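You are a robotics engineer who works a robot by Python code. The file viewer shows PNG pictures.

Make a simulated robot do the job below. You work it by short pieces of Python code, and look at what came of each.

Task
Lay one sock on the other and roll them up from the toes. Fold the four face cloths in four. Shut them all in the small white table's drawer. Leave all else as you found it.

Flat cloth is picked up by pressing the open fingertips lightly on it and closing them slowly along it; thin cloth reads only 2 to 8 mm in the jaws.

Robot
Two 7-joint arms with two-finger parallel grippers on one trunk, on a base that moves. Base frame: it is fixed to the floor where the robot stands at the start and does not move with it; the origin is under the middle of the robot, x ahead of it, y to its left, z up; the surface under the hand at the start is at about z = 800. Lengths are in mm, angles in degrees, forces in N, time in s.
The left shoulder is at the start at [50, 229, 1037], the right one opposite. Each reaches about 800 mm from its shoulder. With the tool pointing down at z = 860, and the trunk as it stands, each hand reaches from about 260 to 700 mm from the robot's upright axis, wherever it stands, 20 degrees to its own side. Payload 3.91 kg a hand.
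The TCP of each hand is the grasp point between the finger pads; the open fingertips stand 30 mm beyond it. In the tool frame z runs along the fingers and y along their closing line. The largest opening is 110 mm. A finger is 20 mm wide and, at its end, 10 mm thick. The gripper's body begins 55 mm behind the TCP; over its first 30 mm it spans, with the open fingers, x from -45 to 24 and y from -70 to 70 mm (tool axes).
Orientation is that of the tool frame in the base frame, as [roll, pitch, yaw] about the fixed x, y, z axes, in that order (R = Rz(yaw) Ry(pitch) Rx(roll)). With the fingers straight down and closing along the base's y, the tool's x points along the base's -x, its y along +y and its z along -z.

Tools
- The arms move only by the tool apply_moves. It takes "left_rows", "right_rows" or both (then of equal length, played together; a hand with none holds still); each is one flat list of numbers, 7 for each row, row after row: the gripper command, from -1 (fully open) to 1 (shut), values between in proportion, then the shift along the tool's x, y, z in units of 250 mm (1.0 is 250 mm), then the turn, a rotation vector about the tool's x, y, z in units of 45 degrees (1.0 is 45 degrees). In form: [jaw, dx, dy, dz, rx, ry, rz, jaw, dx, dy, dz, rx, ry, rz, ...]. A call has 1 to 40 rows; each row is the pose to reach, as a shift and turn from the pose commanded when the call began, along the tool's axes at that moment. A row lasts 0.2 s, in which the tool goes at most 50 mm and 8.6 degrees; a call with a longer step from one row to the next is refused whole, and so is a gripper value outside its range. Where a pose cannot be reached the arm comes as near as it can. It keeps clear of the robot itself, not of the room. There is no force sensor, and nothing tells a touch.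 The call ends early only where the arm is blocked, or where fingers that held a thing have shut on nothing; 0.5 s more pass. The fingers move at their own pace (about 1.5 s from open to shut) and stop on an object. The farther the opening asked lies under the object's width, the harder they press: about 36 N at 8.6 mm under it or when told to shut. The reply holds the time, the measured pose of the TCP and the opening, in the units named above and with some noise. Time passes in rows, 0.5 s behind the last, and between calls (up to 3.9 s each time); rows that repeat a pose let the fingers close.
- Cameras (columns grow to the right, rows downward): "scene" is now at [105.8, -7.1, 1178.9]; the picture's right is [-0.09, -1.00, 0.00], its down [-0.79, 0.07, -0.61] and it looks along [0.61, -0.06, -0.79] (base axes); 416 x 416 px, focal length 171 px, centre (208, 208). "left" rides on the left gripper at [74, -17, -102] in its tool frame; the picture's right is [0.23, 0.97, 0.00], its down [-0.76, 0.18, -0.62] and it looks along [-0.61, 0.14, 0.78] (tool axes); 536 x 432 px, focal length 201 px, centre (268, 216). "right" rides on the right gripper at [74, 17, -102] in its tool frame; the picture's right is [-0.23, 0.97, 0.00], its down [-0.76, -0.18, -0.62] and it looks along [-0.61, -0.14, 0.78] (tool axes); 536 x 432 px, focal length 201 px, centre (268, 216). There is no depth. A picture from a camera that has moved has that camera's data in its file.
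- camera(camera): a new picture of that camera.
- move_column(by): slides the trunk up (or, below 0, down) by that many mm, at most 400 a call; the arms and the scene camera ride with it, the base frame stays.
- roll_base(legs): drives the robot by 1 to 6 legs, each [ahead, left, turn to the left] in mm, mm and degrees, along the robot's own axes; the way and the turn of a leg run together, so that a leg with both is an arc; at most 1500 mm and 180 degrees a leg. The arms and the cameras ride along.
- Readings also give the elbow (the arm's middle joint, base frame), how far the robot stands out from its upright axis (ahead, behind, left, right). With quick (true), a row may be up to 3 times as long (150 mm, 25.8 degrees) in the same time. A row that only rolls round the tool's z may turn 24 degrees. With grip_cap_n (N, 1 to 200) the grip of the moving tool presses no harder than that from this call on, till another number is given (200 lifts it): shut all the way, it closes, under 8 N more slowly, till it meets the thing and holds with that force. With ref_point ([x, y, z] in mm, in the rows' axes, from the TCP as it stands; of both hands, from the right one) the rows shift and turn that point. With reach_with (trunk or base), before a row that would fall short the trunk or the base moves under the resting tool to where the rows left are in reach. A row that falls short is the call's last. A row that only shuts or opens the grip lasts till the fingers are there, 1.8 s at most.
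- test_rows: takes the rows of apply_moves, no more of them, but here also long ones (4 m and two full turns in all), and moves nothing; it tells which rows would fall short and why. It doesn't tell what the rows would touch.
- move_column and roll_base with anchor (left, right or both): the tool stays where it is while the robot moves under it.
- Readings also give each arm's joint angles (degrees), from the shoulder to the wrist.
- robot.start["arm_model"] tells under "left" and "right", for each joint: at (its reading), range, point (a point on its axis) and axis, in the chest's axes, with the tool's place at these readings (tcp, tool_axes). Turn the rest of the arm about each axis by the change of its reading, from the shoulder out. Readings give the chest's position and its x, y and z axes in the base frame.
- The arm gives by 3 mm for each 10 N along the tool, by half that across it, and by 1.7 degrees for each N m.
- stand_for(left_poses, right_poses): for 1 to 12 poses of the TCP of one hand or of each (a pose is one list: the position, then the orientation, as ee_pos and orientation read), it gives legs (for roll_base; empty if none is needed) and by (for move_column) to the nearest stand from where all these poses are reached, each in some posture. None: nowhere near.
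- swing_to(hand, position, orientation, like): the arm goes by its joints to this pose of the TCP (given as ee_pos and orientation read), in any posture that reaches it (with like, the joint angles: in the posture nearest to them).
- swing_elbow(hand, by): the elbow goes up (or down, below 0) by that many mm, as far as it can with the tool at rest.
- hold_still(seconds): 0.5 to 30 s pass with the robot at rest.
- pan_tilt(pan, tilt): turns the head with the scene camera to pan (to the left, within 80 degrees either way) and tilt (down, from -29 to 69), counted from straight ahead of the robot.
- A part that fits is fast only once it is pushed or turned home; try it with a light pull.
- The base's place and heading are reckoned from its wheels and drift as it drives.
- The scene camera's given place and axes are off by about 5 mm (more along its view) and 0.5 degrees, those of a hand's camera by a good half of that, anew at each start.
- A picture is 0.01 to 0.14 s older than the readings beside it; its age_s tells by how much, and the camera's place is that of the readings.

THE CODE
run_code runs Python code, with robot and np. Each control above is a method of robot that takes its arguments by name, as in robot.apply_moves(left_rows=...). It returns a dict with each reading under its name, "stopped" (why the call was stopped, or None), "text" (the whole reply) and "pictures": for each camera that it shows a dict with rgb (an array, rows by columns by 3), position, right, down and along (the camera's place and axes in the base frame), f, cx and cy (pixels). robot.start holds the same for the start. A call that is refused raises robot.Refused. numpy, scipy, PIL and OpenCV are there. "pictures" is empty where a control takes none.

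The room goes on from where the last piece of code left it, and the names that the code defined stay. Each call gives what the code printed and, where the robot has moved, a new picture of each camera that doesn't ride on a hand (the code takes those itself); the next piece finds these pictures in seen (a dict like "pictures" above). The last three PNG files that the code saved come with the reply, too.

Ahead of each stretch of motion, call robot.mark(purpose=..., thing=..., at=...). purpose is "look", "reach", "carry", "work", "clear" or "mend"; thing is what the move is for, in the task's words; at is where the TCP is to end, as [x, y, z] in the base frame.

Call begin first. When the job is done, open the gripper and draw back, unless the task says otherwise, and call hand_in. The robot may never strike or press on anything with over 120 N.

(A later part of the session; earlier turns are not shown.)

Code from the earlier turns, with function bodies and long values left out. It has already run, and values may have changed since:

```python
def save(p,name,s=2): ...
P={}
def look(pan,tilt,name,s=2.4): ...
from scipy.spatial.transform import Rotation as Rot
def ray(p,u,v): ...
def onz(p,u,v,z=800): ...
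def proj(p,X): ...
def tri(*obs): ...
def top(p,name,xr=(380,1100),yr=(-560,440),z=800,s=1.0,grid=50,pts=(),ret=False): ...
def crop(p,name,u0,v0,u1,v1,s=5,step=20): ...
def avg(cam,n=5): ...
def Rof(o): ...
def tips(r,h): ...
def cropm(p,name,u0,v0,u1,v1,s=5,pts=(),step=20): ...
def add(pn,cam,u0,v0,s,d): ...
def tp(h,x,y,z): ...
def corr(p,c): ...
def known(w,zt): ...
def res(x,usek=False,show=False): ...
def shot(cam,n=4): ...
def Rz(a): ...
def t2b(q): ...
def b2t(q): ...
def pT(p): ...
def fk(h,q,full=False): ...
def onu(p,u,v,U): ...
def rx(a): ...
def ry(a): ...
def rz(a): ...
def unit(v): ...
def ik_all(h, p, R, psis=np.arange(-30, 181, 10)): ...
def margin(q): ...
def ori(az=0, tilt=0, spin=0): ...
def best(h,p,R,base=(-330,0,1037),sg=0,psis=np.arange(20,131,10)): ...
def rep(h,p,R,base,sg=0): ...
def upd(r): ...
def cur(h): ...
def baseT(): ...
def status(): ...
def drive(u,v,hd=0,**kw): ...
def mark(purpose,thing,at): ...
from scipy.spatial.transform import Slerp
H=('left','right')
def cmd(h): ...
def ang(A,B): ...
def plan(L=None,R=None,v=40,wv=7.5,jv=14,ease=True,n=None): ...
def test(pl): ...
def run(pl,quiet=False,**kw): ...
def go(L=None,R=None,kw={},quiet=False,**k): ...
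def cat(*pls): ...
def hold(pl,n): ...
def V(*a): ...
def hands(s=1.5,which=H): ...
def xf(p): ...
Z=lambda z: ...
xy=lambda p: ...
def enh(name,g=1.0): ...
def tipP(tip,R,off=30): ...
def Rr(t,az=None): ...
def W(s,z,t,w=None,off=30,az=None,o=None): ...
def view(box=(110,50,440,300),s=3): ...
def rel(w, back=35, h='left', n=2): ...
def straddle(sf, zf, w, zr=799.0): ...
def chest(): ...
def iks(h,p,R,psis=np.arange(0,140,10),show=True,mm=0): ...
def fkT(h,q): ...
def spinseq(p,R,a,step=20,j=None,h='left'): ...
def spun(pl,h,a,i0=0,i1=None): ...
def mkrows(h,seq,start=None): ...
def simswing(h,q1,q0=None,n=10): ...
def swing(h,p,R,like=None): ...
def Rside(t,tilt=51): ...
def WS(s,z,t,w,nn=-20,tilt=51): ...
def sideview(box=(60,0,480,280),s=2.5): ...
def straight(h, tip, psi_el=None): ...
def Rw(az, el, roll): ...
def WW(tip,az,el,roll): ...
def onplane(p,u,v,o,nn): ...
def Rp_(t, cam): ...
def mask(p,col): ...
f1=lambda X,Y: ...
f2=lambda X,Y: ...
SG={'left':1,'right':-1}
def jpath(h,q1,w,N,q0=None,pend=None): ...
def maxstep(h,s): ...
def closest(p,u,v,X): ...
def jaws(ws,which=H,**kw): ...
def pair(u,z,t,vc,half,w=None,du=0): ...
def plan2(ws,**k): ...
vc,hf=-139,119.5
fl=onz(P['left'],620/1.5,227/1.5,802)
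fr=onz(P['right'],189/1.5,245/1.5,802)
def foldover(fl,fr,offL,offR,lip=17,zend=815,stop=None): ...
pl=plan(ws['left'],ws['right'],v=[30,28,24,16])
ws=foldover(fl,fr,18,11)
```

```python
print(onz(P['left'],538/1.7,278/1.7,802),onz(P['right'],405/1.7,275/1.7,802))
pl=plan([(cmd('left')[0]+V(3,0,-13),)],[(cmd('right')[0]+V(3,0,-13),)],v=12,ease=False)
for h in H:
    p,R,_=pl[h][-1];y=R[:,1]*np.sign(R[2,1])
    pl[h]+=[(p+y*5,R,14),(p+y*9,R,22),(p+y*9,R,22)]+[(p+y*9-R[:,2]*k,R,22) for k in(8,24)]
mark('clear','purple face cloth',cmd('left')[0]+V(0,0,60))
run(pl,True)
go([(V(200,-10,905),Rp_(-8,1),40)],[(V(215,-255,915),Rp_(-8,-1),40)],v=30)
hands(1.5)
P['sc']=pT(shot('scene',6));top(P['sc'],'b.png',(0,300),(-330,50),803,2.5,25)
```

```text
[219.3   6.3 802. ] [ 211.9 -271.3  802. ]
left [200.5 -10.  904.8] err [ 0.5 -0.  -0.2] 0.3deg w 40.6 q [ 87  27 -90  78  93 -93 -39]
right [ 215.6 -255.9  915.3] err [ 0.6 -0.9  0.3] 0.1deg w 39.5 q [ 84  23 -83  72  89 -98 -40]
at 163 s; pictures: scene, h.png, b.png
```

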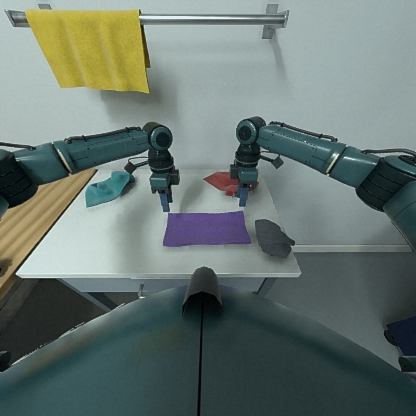

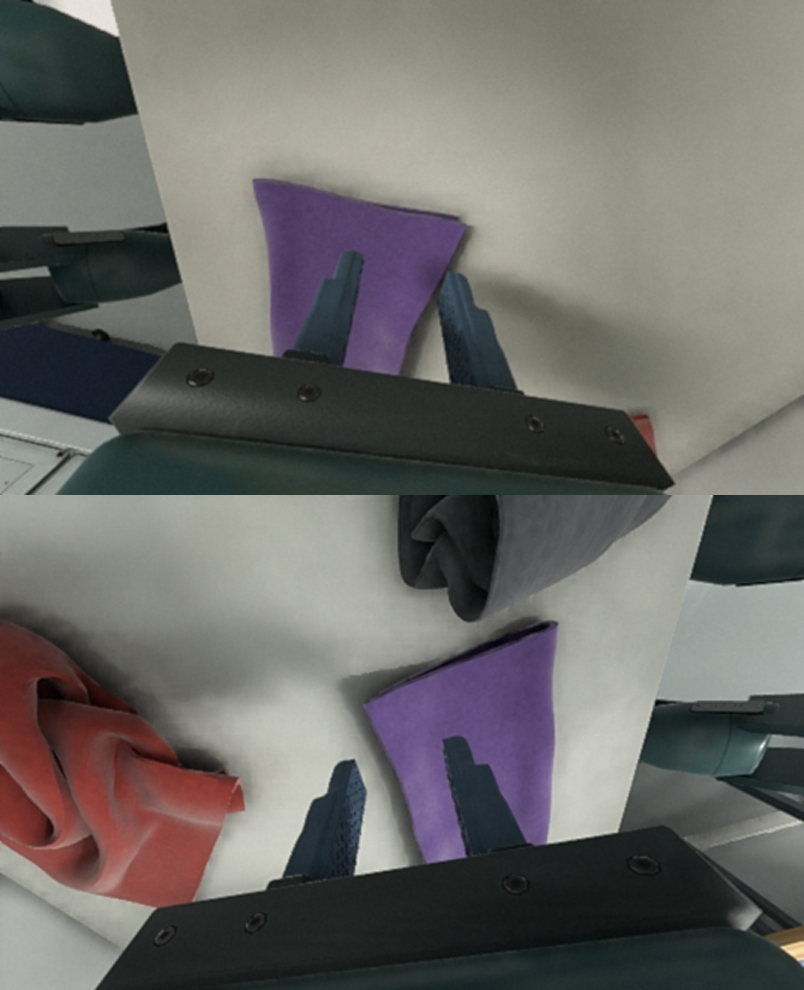

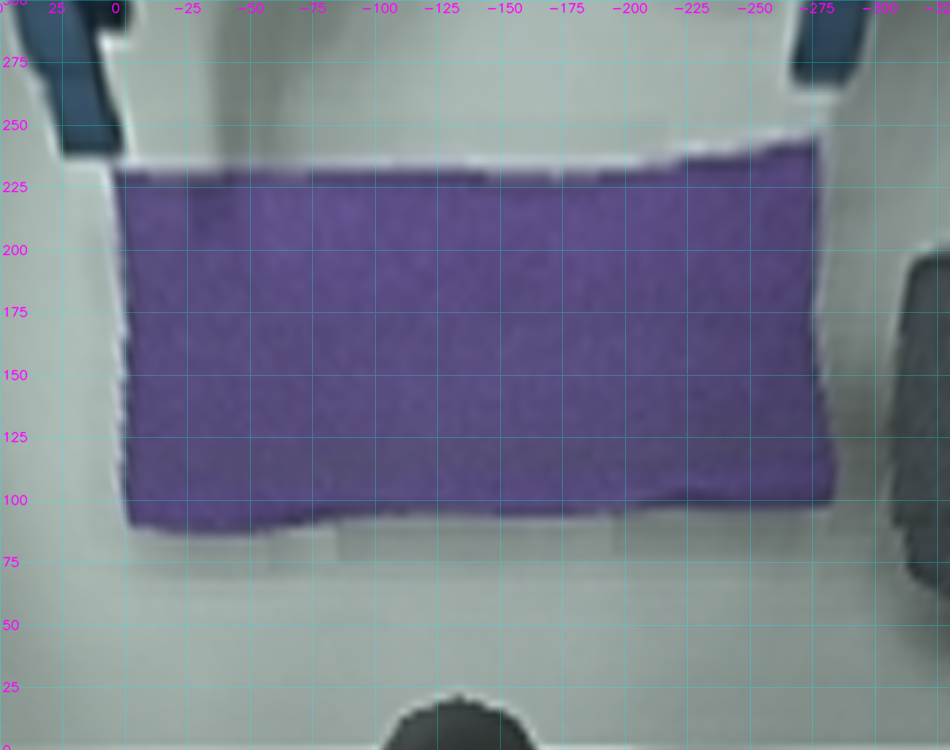

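```python
P['left']=pT(shot('left',6));P['right']=pT(shot('right',6))
crop(P['right'],'a.png',220,60,400,220,5.5);enh('a.png',.5)
save(P['left'],'b.png',1.9);save(P['right'],'c.png',1.9)
```

```text
at 163 s; pictures: a.png, b.png, c.png
```

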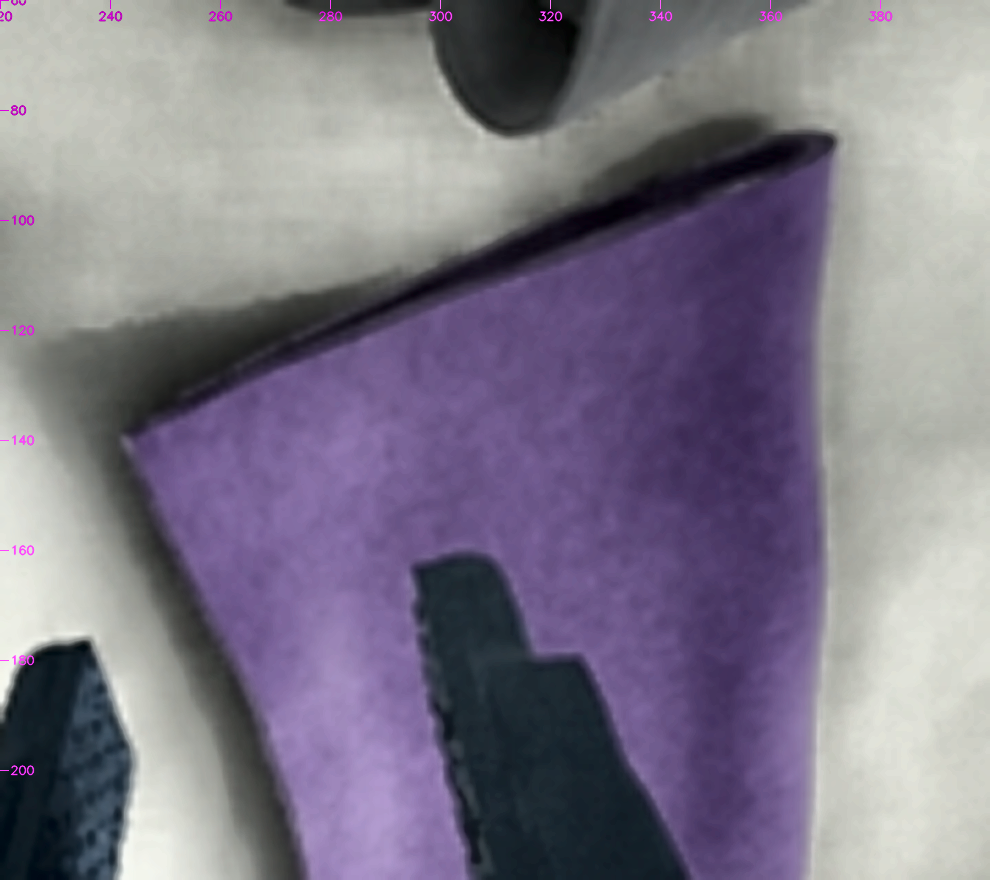

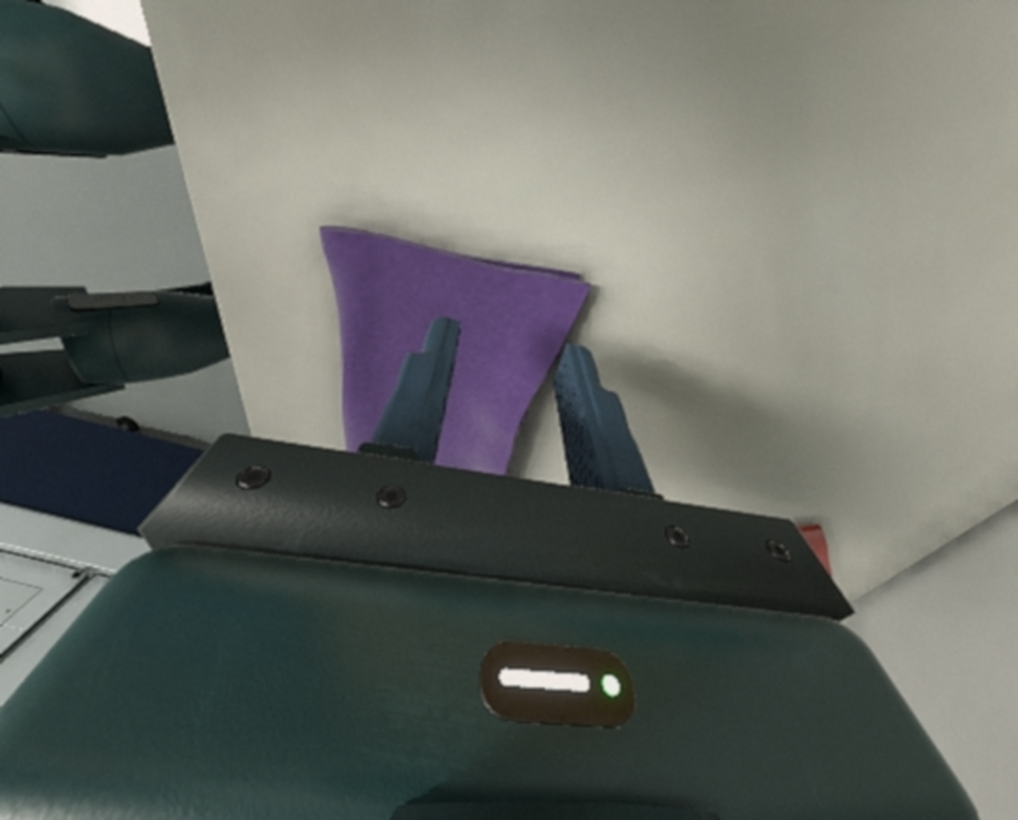

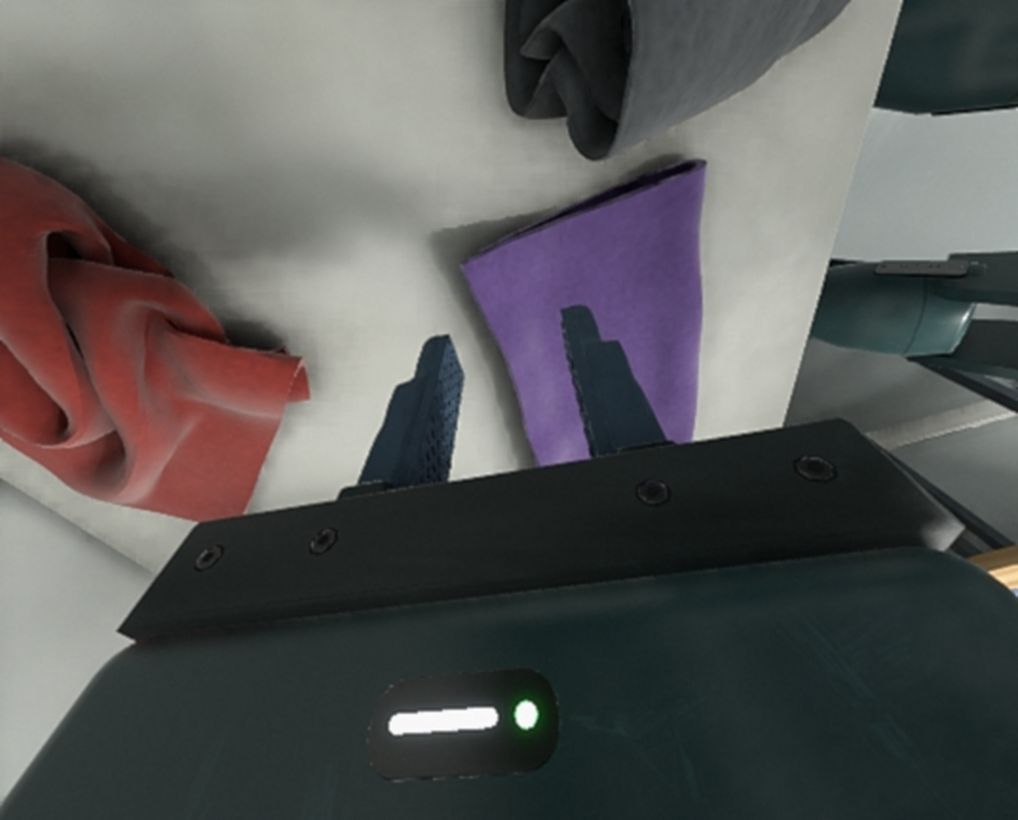

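```python
def camat(h,p,R):
    s=SG[h];q=dict(f=201.1,cx=268.,cy=216.)
    pc_,Rc=cur(h);c=P[h]
    q['position']=p+R@(Rc.T@(c['position']-pc_))
    for k in('right','down','along'): q[k]=R@(Rc.T@c[k])
    return q
cL=camat('left',V(38,-19.4,944.8),Rp_(0,1));cRr=camat('right',V(38.9,-259.4,945.3),Rp_(0,-1))
print('knee L',tri((cL,317/1.5,100/1.5),(cRr,496/1.5,(750-495)/1.5)),'knee R',tri((cL,313/1.5,250/1.5),(cRr,486/1.5,(580-495)/1.5)))
print('thigh L',tri((cL,240/1.5,95/1.5),(cRr,565/1.5,(755-495)/1.5)))
print('strip left end',onz(P['left'],321/1.9,227/1.9,808),onz(P['left'],590/1.9,284/1.9,806),onz(P['left'],582/1.9,274/1.9,802))
print('strip right end',onz(P['right'],706/1.9,161/1.9,808),onz(P['right'],461/1.9,265/1.9,815))
status()
```

```text
knee L (array([-109.6,    3.1,  436.3]), [0.5, 0.5]) knee R (array([-116.8, -292.3,  380.6]), [1.6, 1.6])
thigh L (array([-204. ,   -8.3,  527.2]), [10.3, 10.3])
strip left end [ 84.2  -4.9 808. ] [226.2   3.2 806. ] [221.    5.9 802. ]
strip right end [  96.7 -283.1  808. ] [ 224.2 -270.3  815. ]
left [200.5 -10.  904.8] z [-0.14, 0.01, -0.99] w 40.6 q [ 87  27 -90  78  93 -93 -39] elb [  25.  211. 1106.]
right [ 215.6 -255.9  915.3] z [-0.14, 0.0, -0.99] w 39.5 q [ 84  23 -83  72  89 -98 -40] elb [  31. -470. 1093.]
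t 163.5 base (array([-312.5, -142. ]), np.float64(-0.29999999999999893)) chest 1123.2 stopped None
at 163 s; pictures: none, as the robot has not moved
```

```python
def Rg(az,tilt,cam):
    # fingers toward azimuth az, tilted from straight down; they close in the upright plane; cam=+1: camera to the left of the fingers
    return ori(az,tilt,az-90*cam)
A0=V(440,-120,806)
mark('reach','red face cloth',A0)
CMD={h:None for h in H};drive(-255,-142)
RA=Rg(-62,48,1)
pre=tipP(A0-RA[:,2]*55+Z(15),RA)
pl=plan([(pre,RA,36)],[(V(215,-340,1000),Rp_(25,-1),50)])
t=test(pl)
if 'every row' in t['text']:
    run(pl);P['left']=pT(shot('left',6));save(P['left'],'a.png',1.9)
    P['sc']=pT(shot('scene',6));crop(P['sc'],'b.png',170,140,290,230,8)
```

```text
12 rows: every row is in reach
left [410.6 -64.3 878.4] err [ 0.3 -0.   0.5] 0.3deg w 37.5 q [  69   22  -70   54  100  -50 -136]
right [ 214.8 -340.6 1000. ] err [-0.2 -0.6  0. ] 0.1deg w 48.7 q [ 88  54 -78 120  71 -89 -25]
at 168 s; pictures: scene, a.png, b.png
```

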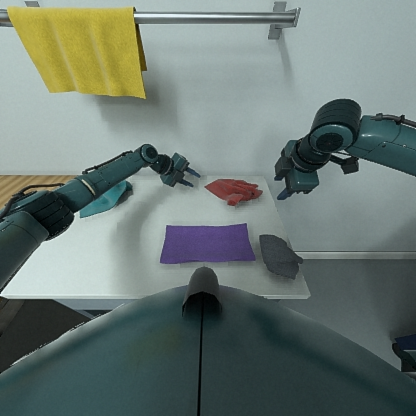

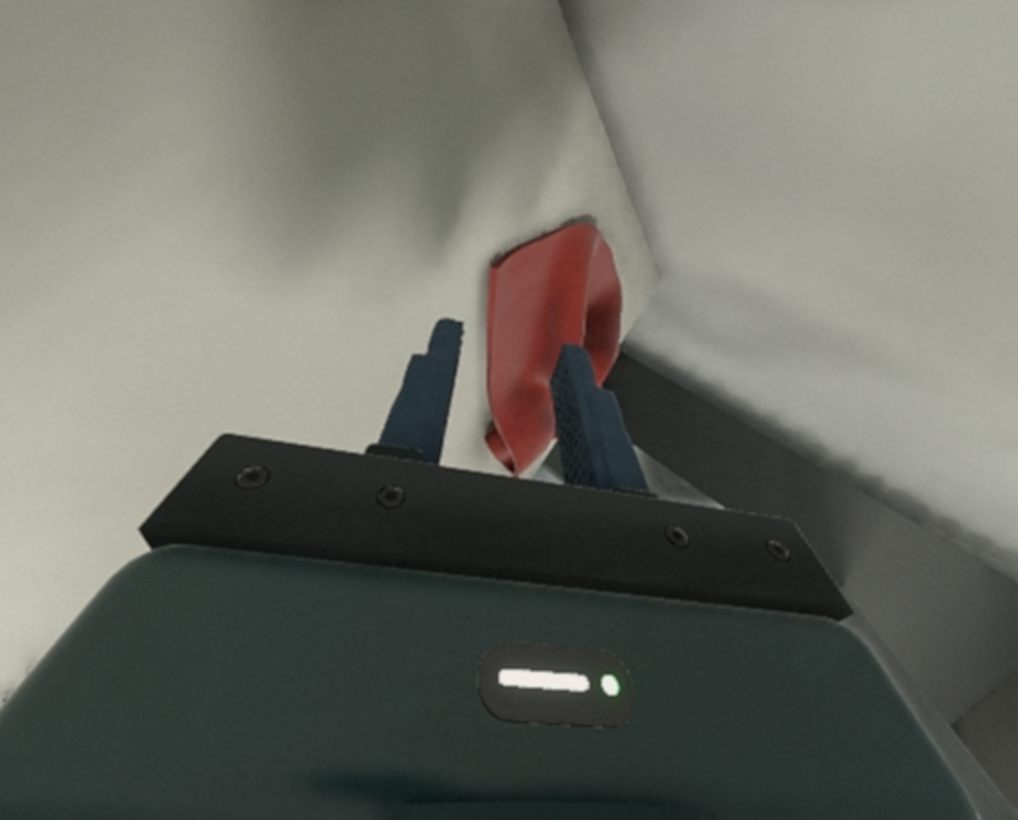

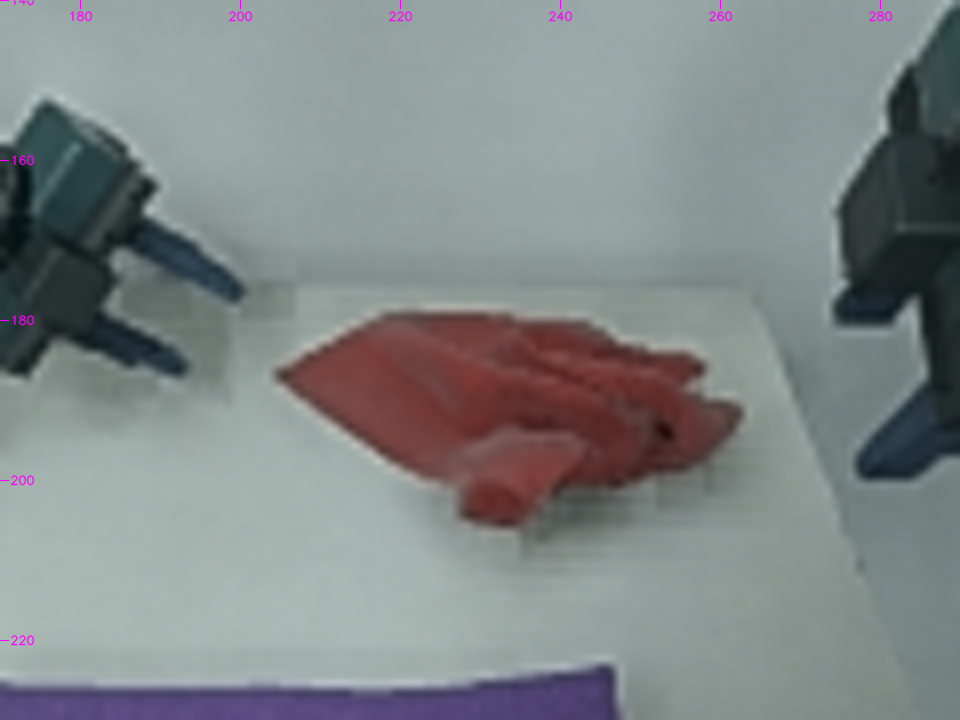

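```python
A1,e=tri((P['left'],492/1.9,266/1.9),(P['sc'],170+275/8,140+376/8));print(A1,e)
print(onz(P['left'],492/1.9,266/1.9,802),onz(P['sc'],170+275/8,140+376/8,802))
top(P['left'],'a.png',(300,540),(-300,-50),803,3.6,25)
crop(P['left'],'b.png',215,100,345,260,6)
status()
```

```text
[ 449.4 -123.   800.1] [1.3, 1.3]
[ 448.4 -118.8  802. ] [ 448.9 -123.7  802. ]
left [410.6 -64.3 878.4] z [0.34, -0.66, -0.67] w 37.5 q [  69   22  -70   54  100  -50 -136] elb [  74.  188. 1026.]
right [ 214.8 -340.6 1000. ] z [0.42, 0.0, -0.91] w 48.7 q [ 88  54 -78 120  71 -89 -25] elb [  -0. -604. 1121.]
t 168.3 base (array([-251.7, -134.5]), np.float64(0.3000000000000007)) chest 1123.9 stopped None
at 168 s; pictures: a.png, b.png
```

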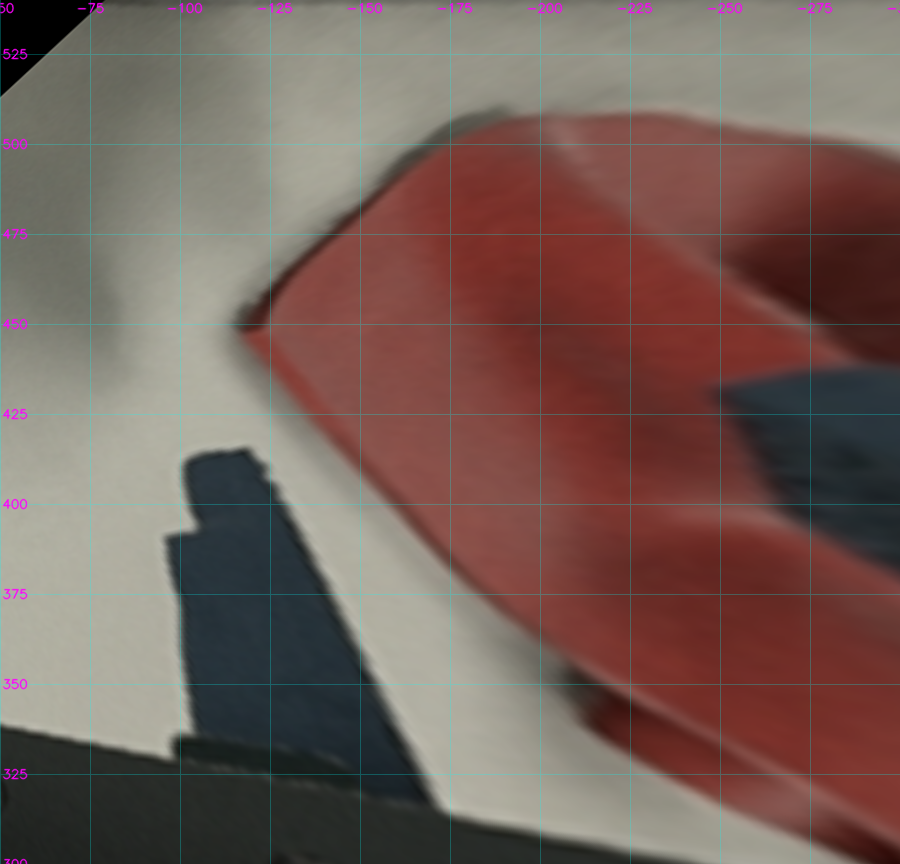

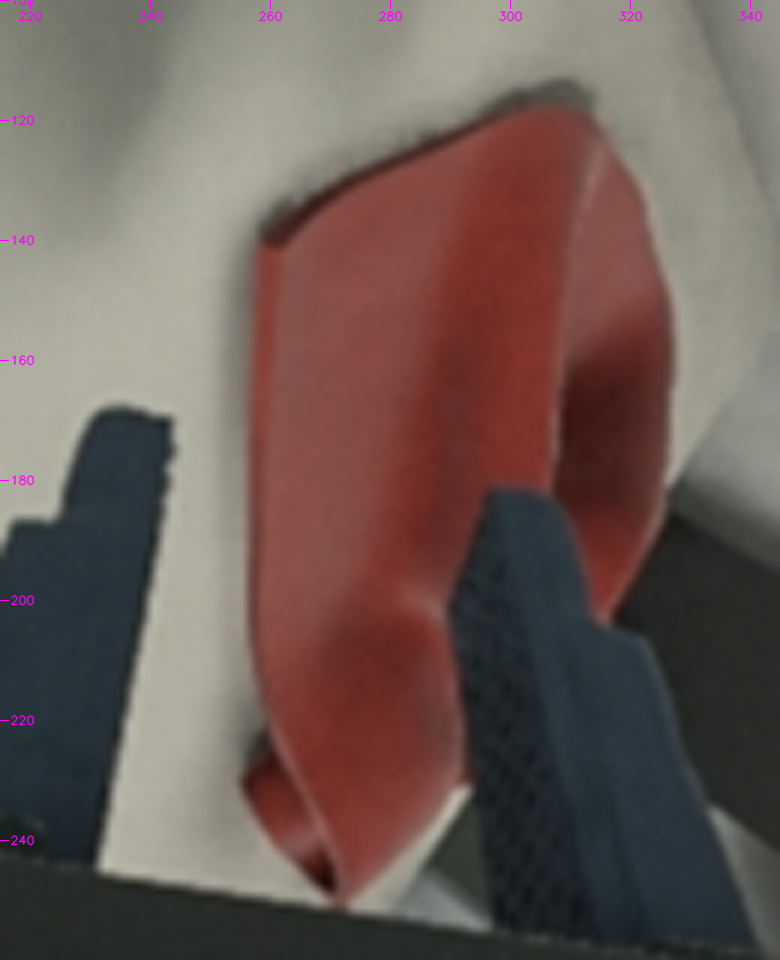

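```python
def pinchpose(c,az_close,w,tilt_az,tilt,camsign,zo=799.,zi=803.):
    # c: xy midway between the fingertips' contact lines; az_close: from the outer to the inner finger
    y=V(np.cos(np.radians(az_close)),np.sin(np.radians(az_close)),0)
    a=np.arcsin((zi-zo)/(w+10));y=y*np.cos(a)+Z(np.sin(a))
    f=V(np.cos(np.radians(tilt_az)),np.sin(np.radians(tilt_az)),0)
    z=f*np.sin(np.radians(tilt))-Z(np.cos(np.radians(tilt)));z=unit(z-y*(z@y))
    x=np.cross(y,z)
    if (x@f)*camsign<0: y=-y;x=-x
    R=np.array([x,y,z]).T
    up=x*np.sign(x[2]) if tilt>2 else 0*x
    return tipP(V(c[0],c[1],(zo+zi)/2)+10*up,R),R
p,R=pinchpose((446,-137),-90,42,0,35,1,798.5,802);print(p,R.round(2).tolist());iks('left',p,R,[60,70,80,90])
pl=plan([(p+Z(25)+V(-6,5,0),R,42),(p,R,42)],v=[25,10]);t=test(pl)
if 'every row' in t['text']:
    run(pl);P['left']=pT(shot('left',4));crop(P['left'],'a.png',170,90,370,260,5)
```

```text
[ 437.  -135.   830.5] [[0.82, 0.0, 0.57], [0.04, -1.0, -0.06], [0.57, 0.07, -0.82]]
60 [  68   -4  -67   38   36  -58 -133] [  84.   49. 1015.]
60 [  68   -4  -67   38 -144   58   47] [  84.   49. 1015.]
70 [  71   -4  -76   38   43  -56 -130] [  89.   53. 1027.]
70 [  71   -4  -76   38 -137   56   50] [  89.   53. 1027.]
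80 [  74   -3  -86   38   51  -53 -127] [  93.   55. 1040.]
80 [  74   -3  -86   38 -129   53   53] [  93.   55. 1040.]
90 [  77   -3  -95   38   59  -51 -125] [  96.   55. 1054.]
90 [  77   -3  -95   38 -121   51   55] [  96.   55. 1054.]
11 rows: every row is in reach
left [ 437.1 -134.8  833.3] err [0.1 0.2 2.8] 0.0deg w 40.6 q [  79   -3  -98   38   62  -50 -124]
at 171 s; pictures: scene, a.png
```

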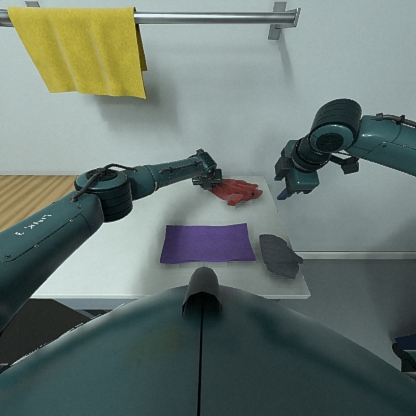

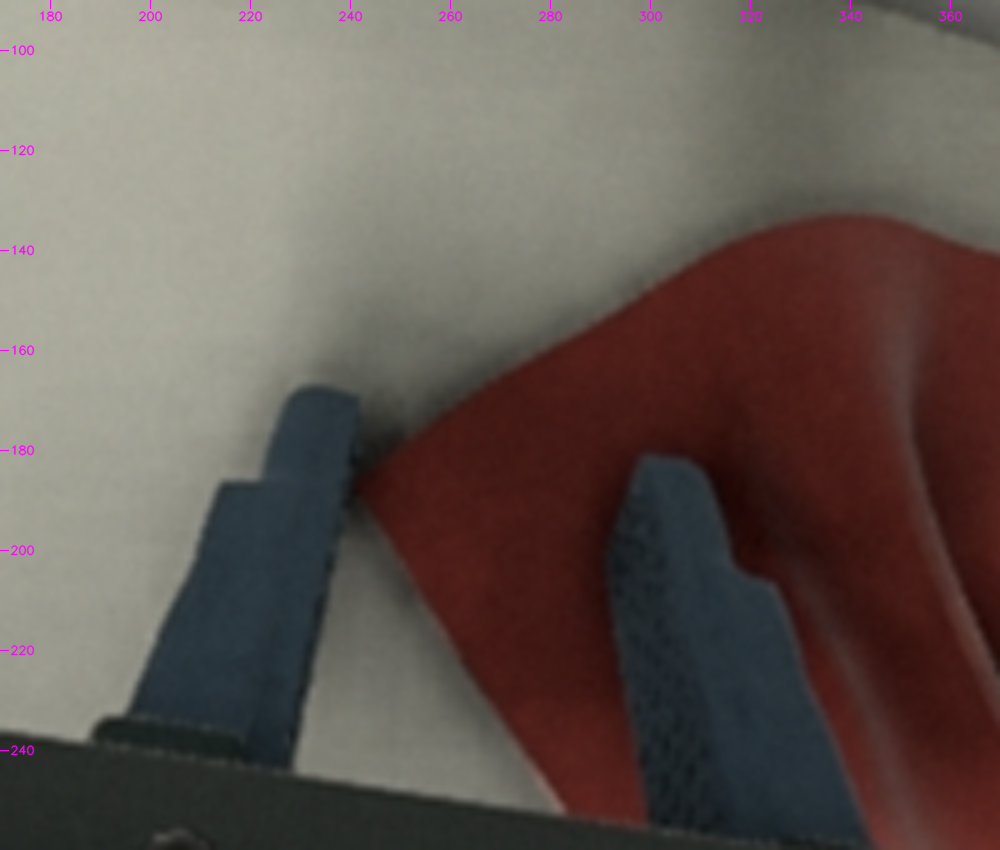

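```python
p0=p+Z(1)
seq=[(p0+V(0,-(42-max(w,5))*.35,0),R,w) for w in(35,28,21,14,0,0)]
run({'left':seq});P['left']=pT(shot('left',4));crop(P['left'],'a.png',170,90,370,260,5)
```

```text
left [ 436.9 -148.3  834. ] err [-0.1 -0.4  2.5] 0.4deg w 4.5 q [  78   -6  -98   35   62  -50 -125]
at 173 s; pictures: scene, a.png
```

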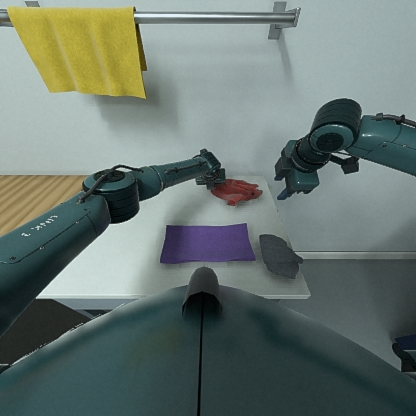

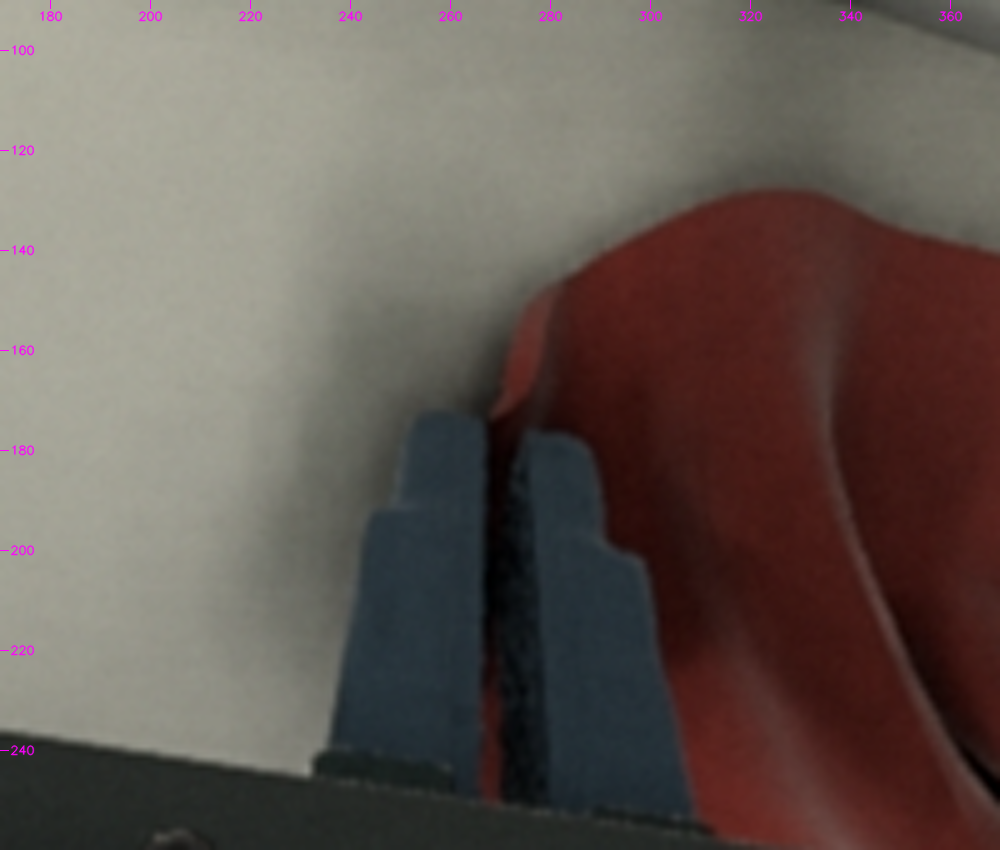

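```python
def TW(tip,R,w=None): return (tipP(V(*tip),R),R,w)
Ra=cmd('left')[1];Rb=Rp_(50,1)
sl=Slerp([0,1],Rot.from_matrix([Ra,Rb]))
pl=plan([TW((440,-165,880),sl(.1).as_matrix()),TW((410,-170,1020),sl(.45).as_matrix()),TW((360,-120,1140),sl(.8).as_matrix()),TW((320,-80,1205),Rb)],v=38)
t=test(pl)
if 'every row' in t['text']:
    mark('carry','red face cloth',pl['left'][-1][0]);run(pl)
    upd(robot.hold_still(seconds=1))
    P['sc']=pT(shot('scene',4));crop(P['sc'],'b.png',130,40,290,230,5.2);enh('b.png',.4)
    hands(1.5)
```

```text
14 rows: every row is in reach
left [ 296.2  -80.1 1224. ] err [-0.8 -0.1 -0.3] 0.1deg w 3.6 q [110  21 -74  92  62 -95 -25]
at 183 s; pictures: scene, b.png, h.png
```

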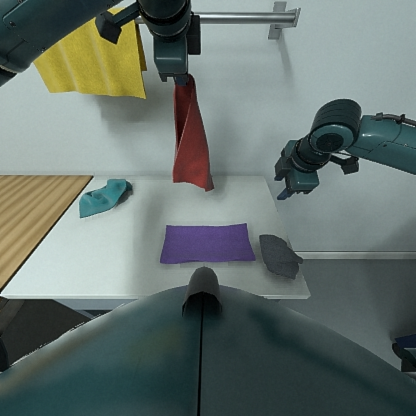

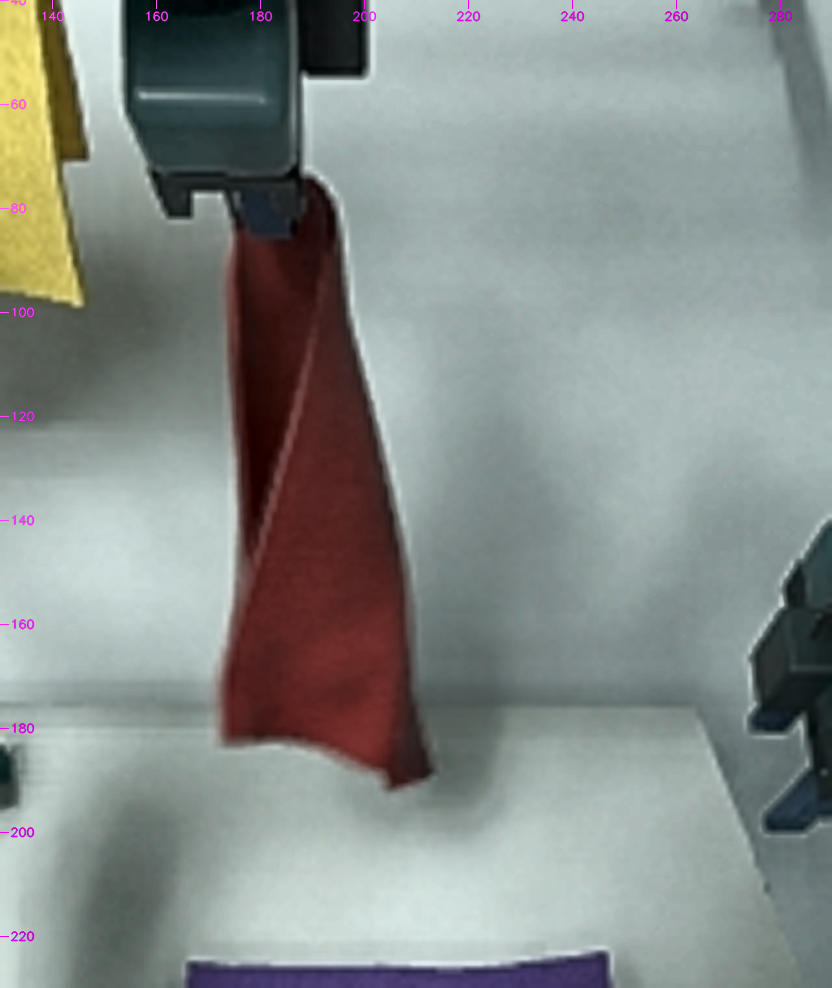

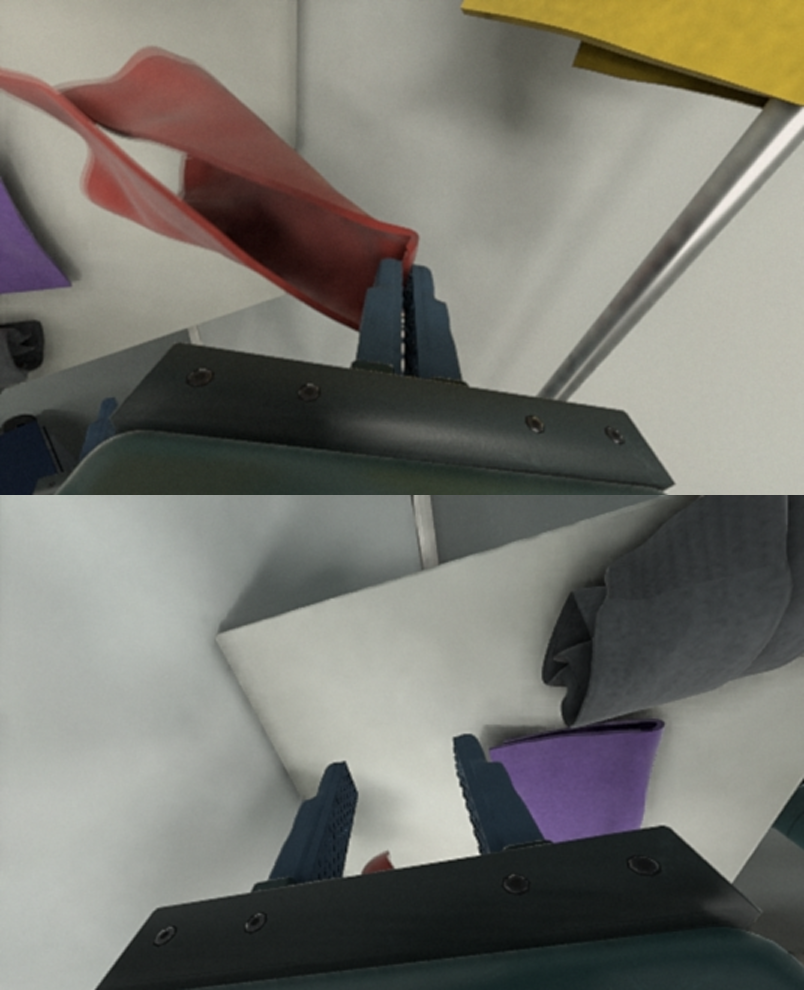

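```python
def onsphere(p,u,v,c,r):
    o,dd=ray(p,u,v);b=(c-o)@dd;disc=b*b-((c-o)@(c-o)-r*r)
    return [o+dd*(b+s*np.sqrt(max(disc,0))) for s in(-1,1)]
Atip=cur('left')[0]+30*cur('left')[1][:,2]
print(Atip,onsphere(P['sc'],172.5,183,Atip,255),tri((P['sc'],172.5,183),(P['left'],-3,46)))
RL2=ori(0,5,10)
tipA=V(290,-70,1212)
iks('left',tipP(tipA,RL2),RL2,[90,100,110,120,130])
RB=ori(12,90,12);tipB=V(120,-150,955);print(RB.round(2).tolist())
iks('right',tipP(tipB,RB),RB,[40,60,80,100])
pl=plan([TW((310,-75,1210),ori(0,22,-50)),TW(tipA,RL2)],[TW((190,-270,975),ori(20,55,55)),TW(tipB,RB,50)]);test(pl)
```

```text
[ 319.3  -80.1 1204.5] [array([  88.7,  -79.8, 1095.6]), array([269.3, -32.8, 959. ])] (array([229.7, -44.7, 989.6]), [1.6, 1.6])
100 [ 123    3  -90   40  107 -112   49] [  57.   90. 1293.]
100 [ 123    3  -90   40  -73  112 -131] [  57.   90. 1293.]
110 [ 126    3  -99   40  116 -109   48] [  49.   88. 1305.]
110 [ 126    3  -99   40  -64  109 -132] [  49.   88. 1305.]
120 [ 129    2 -109   40  125 -106   46] [  40.   85. 1316.]
120 [ 129    2 -109   40  -55  106 -134] [  40.   85. 1316.]
130 [ 132    1 -119   40  134 -103   44] [  31.   79. 1326.]
130 [ 132    1 -119   40  -46  103 -136] [  31.   79. 1326.]
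[[0.0, -0.21, 0.98], [0.0, 0.98, 0.21], [-1.0, -0.0, 0.0]]
40 [ 28  25 -86 136 -57 -87  70] [ -64. -482.  870.]
40 [  28   25  -86  136  123   87 -110] [ -64. -482.  870.]
60 [  48   24 -103  136  -49 -102   82] [  13. -475.  926.]
60 [  48   24 -103  136  131  102  -98] [  13. -475.  926.]
80 [  66   17 -118  136  -38 -115   96] [  71. -443.  995.]
80 [  66   17 -118  136  142  115  -84] [  71. -443.  995.]
16 rows: right hand would fall short: row 8, 9, 10, 11, 12, 13, 14, 15, 16 (row 8: joint 4 at its end (1 is at the shoulder); short by 12.0 mm and 5.0 degrees; the last pose is in reach with the trunk moved by 50.0 mm; with reach_with the robot looks for a place from which the rows are in reach)
at 183 s; pictures: scene
```

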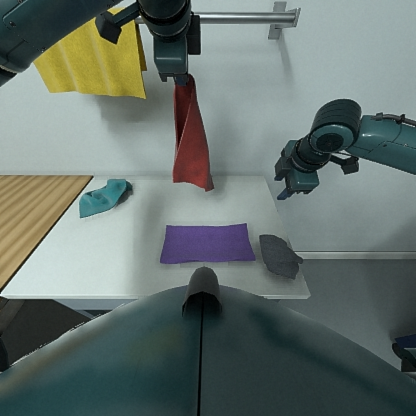

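```python
RL2=ori(0,4,50);tipA=V(272,-70,1212)
RB=ori(50,90,50);tipB=V(225,-225,965)
pl=plan([TW((300,-75,1210),ori(0,22,-35)),TW(tipA,RL2)],[TW((225,-290,970),ori(40,58,70)),TW(tipB,RB,50)]);t=test(pl)
if 'every row' in t['text']:
    mark('reach','red face cloth',tipB);run(pl)
    upd(robot.hold_still(seconds=1.5))
    P['sc']=pT(shot('scene',4));crop(P['sc'],'b.png',130,40,310,240,5.2);enh('b.png',.4)
    hands(1.5)
```

```text
21 rows: every row is in reach
left [ 269.8  -69.6 1241.6] err [-0.1  0.4 -0.3] 0.2deg w 3.6 q [ 124    6  -92   46  112 -112   93]
right [ 205.4 -248.8  964.4] err [-0.3 -0.8 -0.6] 0.0deg w 48.7 q [ 23  57 -45 123  25  -3  30]
at 193 s; pictures: scene, b.png, h.png
```

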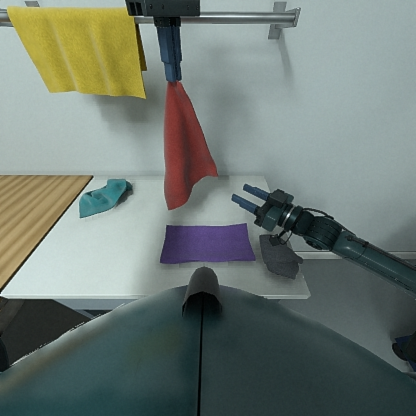

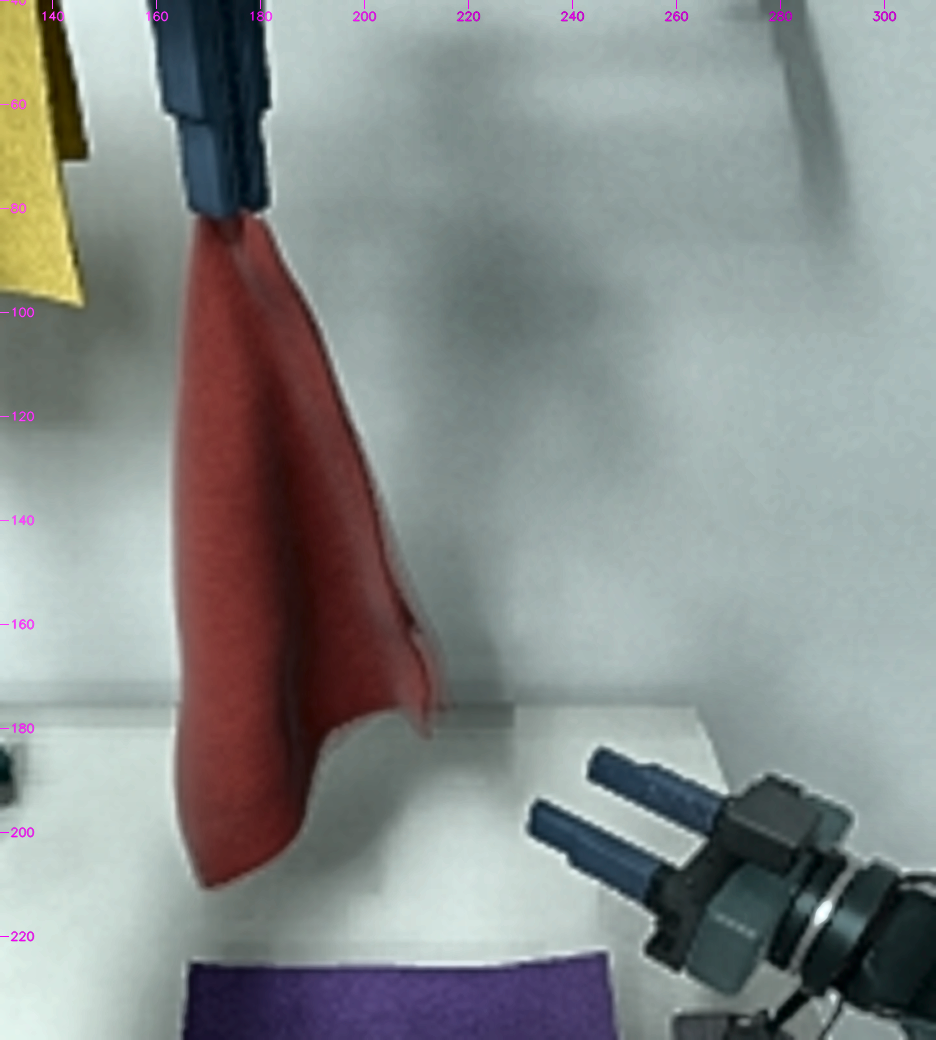

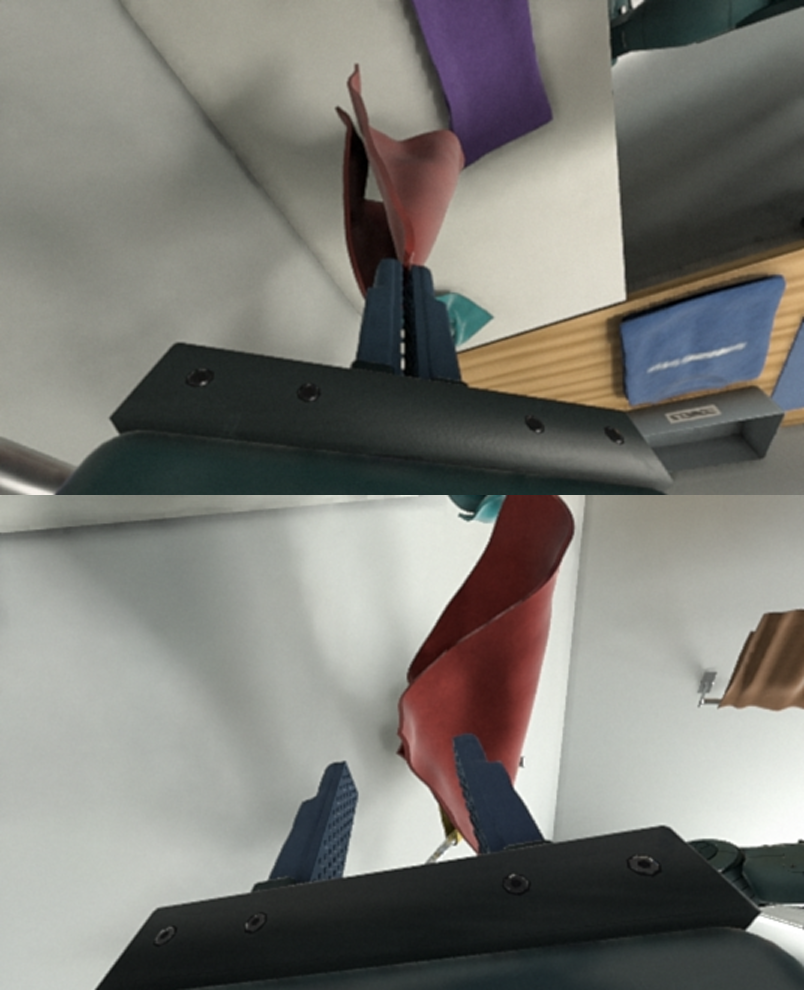

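```python
P['sc']=pT(shot('scene',3));P['left']=pT(shot('left',3));P['right']=pT(shot('right',3))
crop(P['sc'],'a.png',160,120,250,220,10,10);enh('a.png',.4)
crop(P['left'],'b.png',200,25,330,190,6,10);enh('b.png',.4)
crop(P['right'],'c.png',220,0,400,250,4,10);enh('c.png',.4)
```

```text
at 193 s; pictures: a.png, b.png, c.png
```

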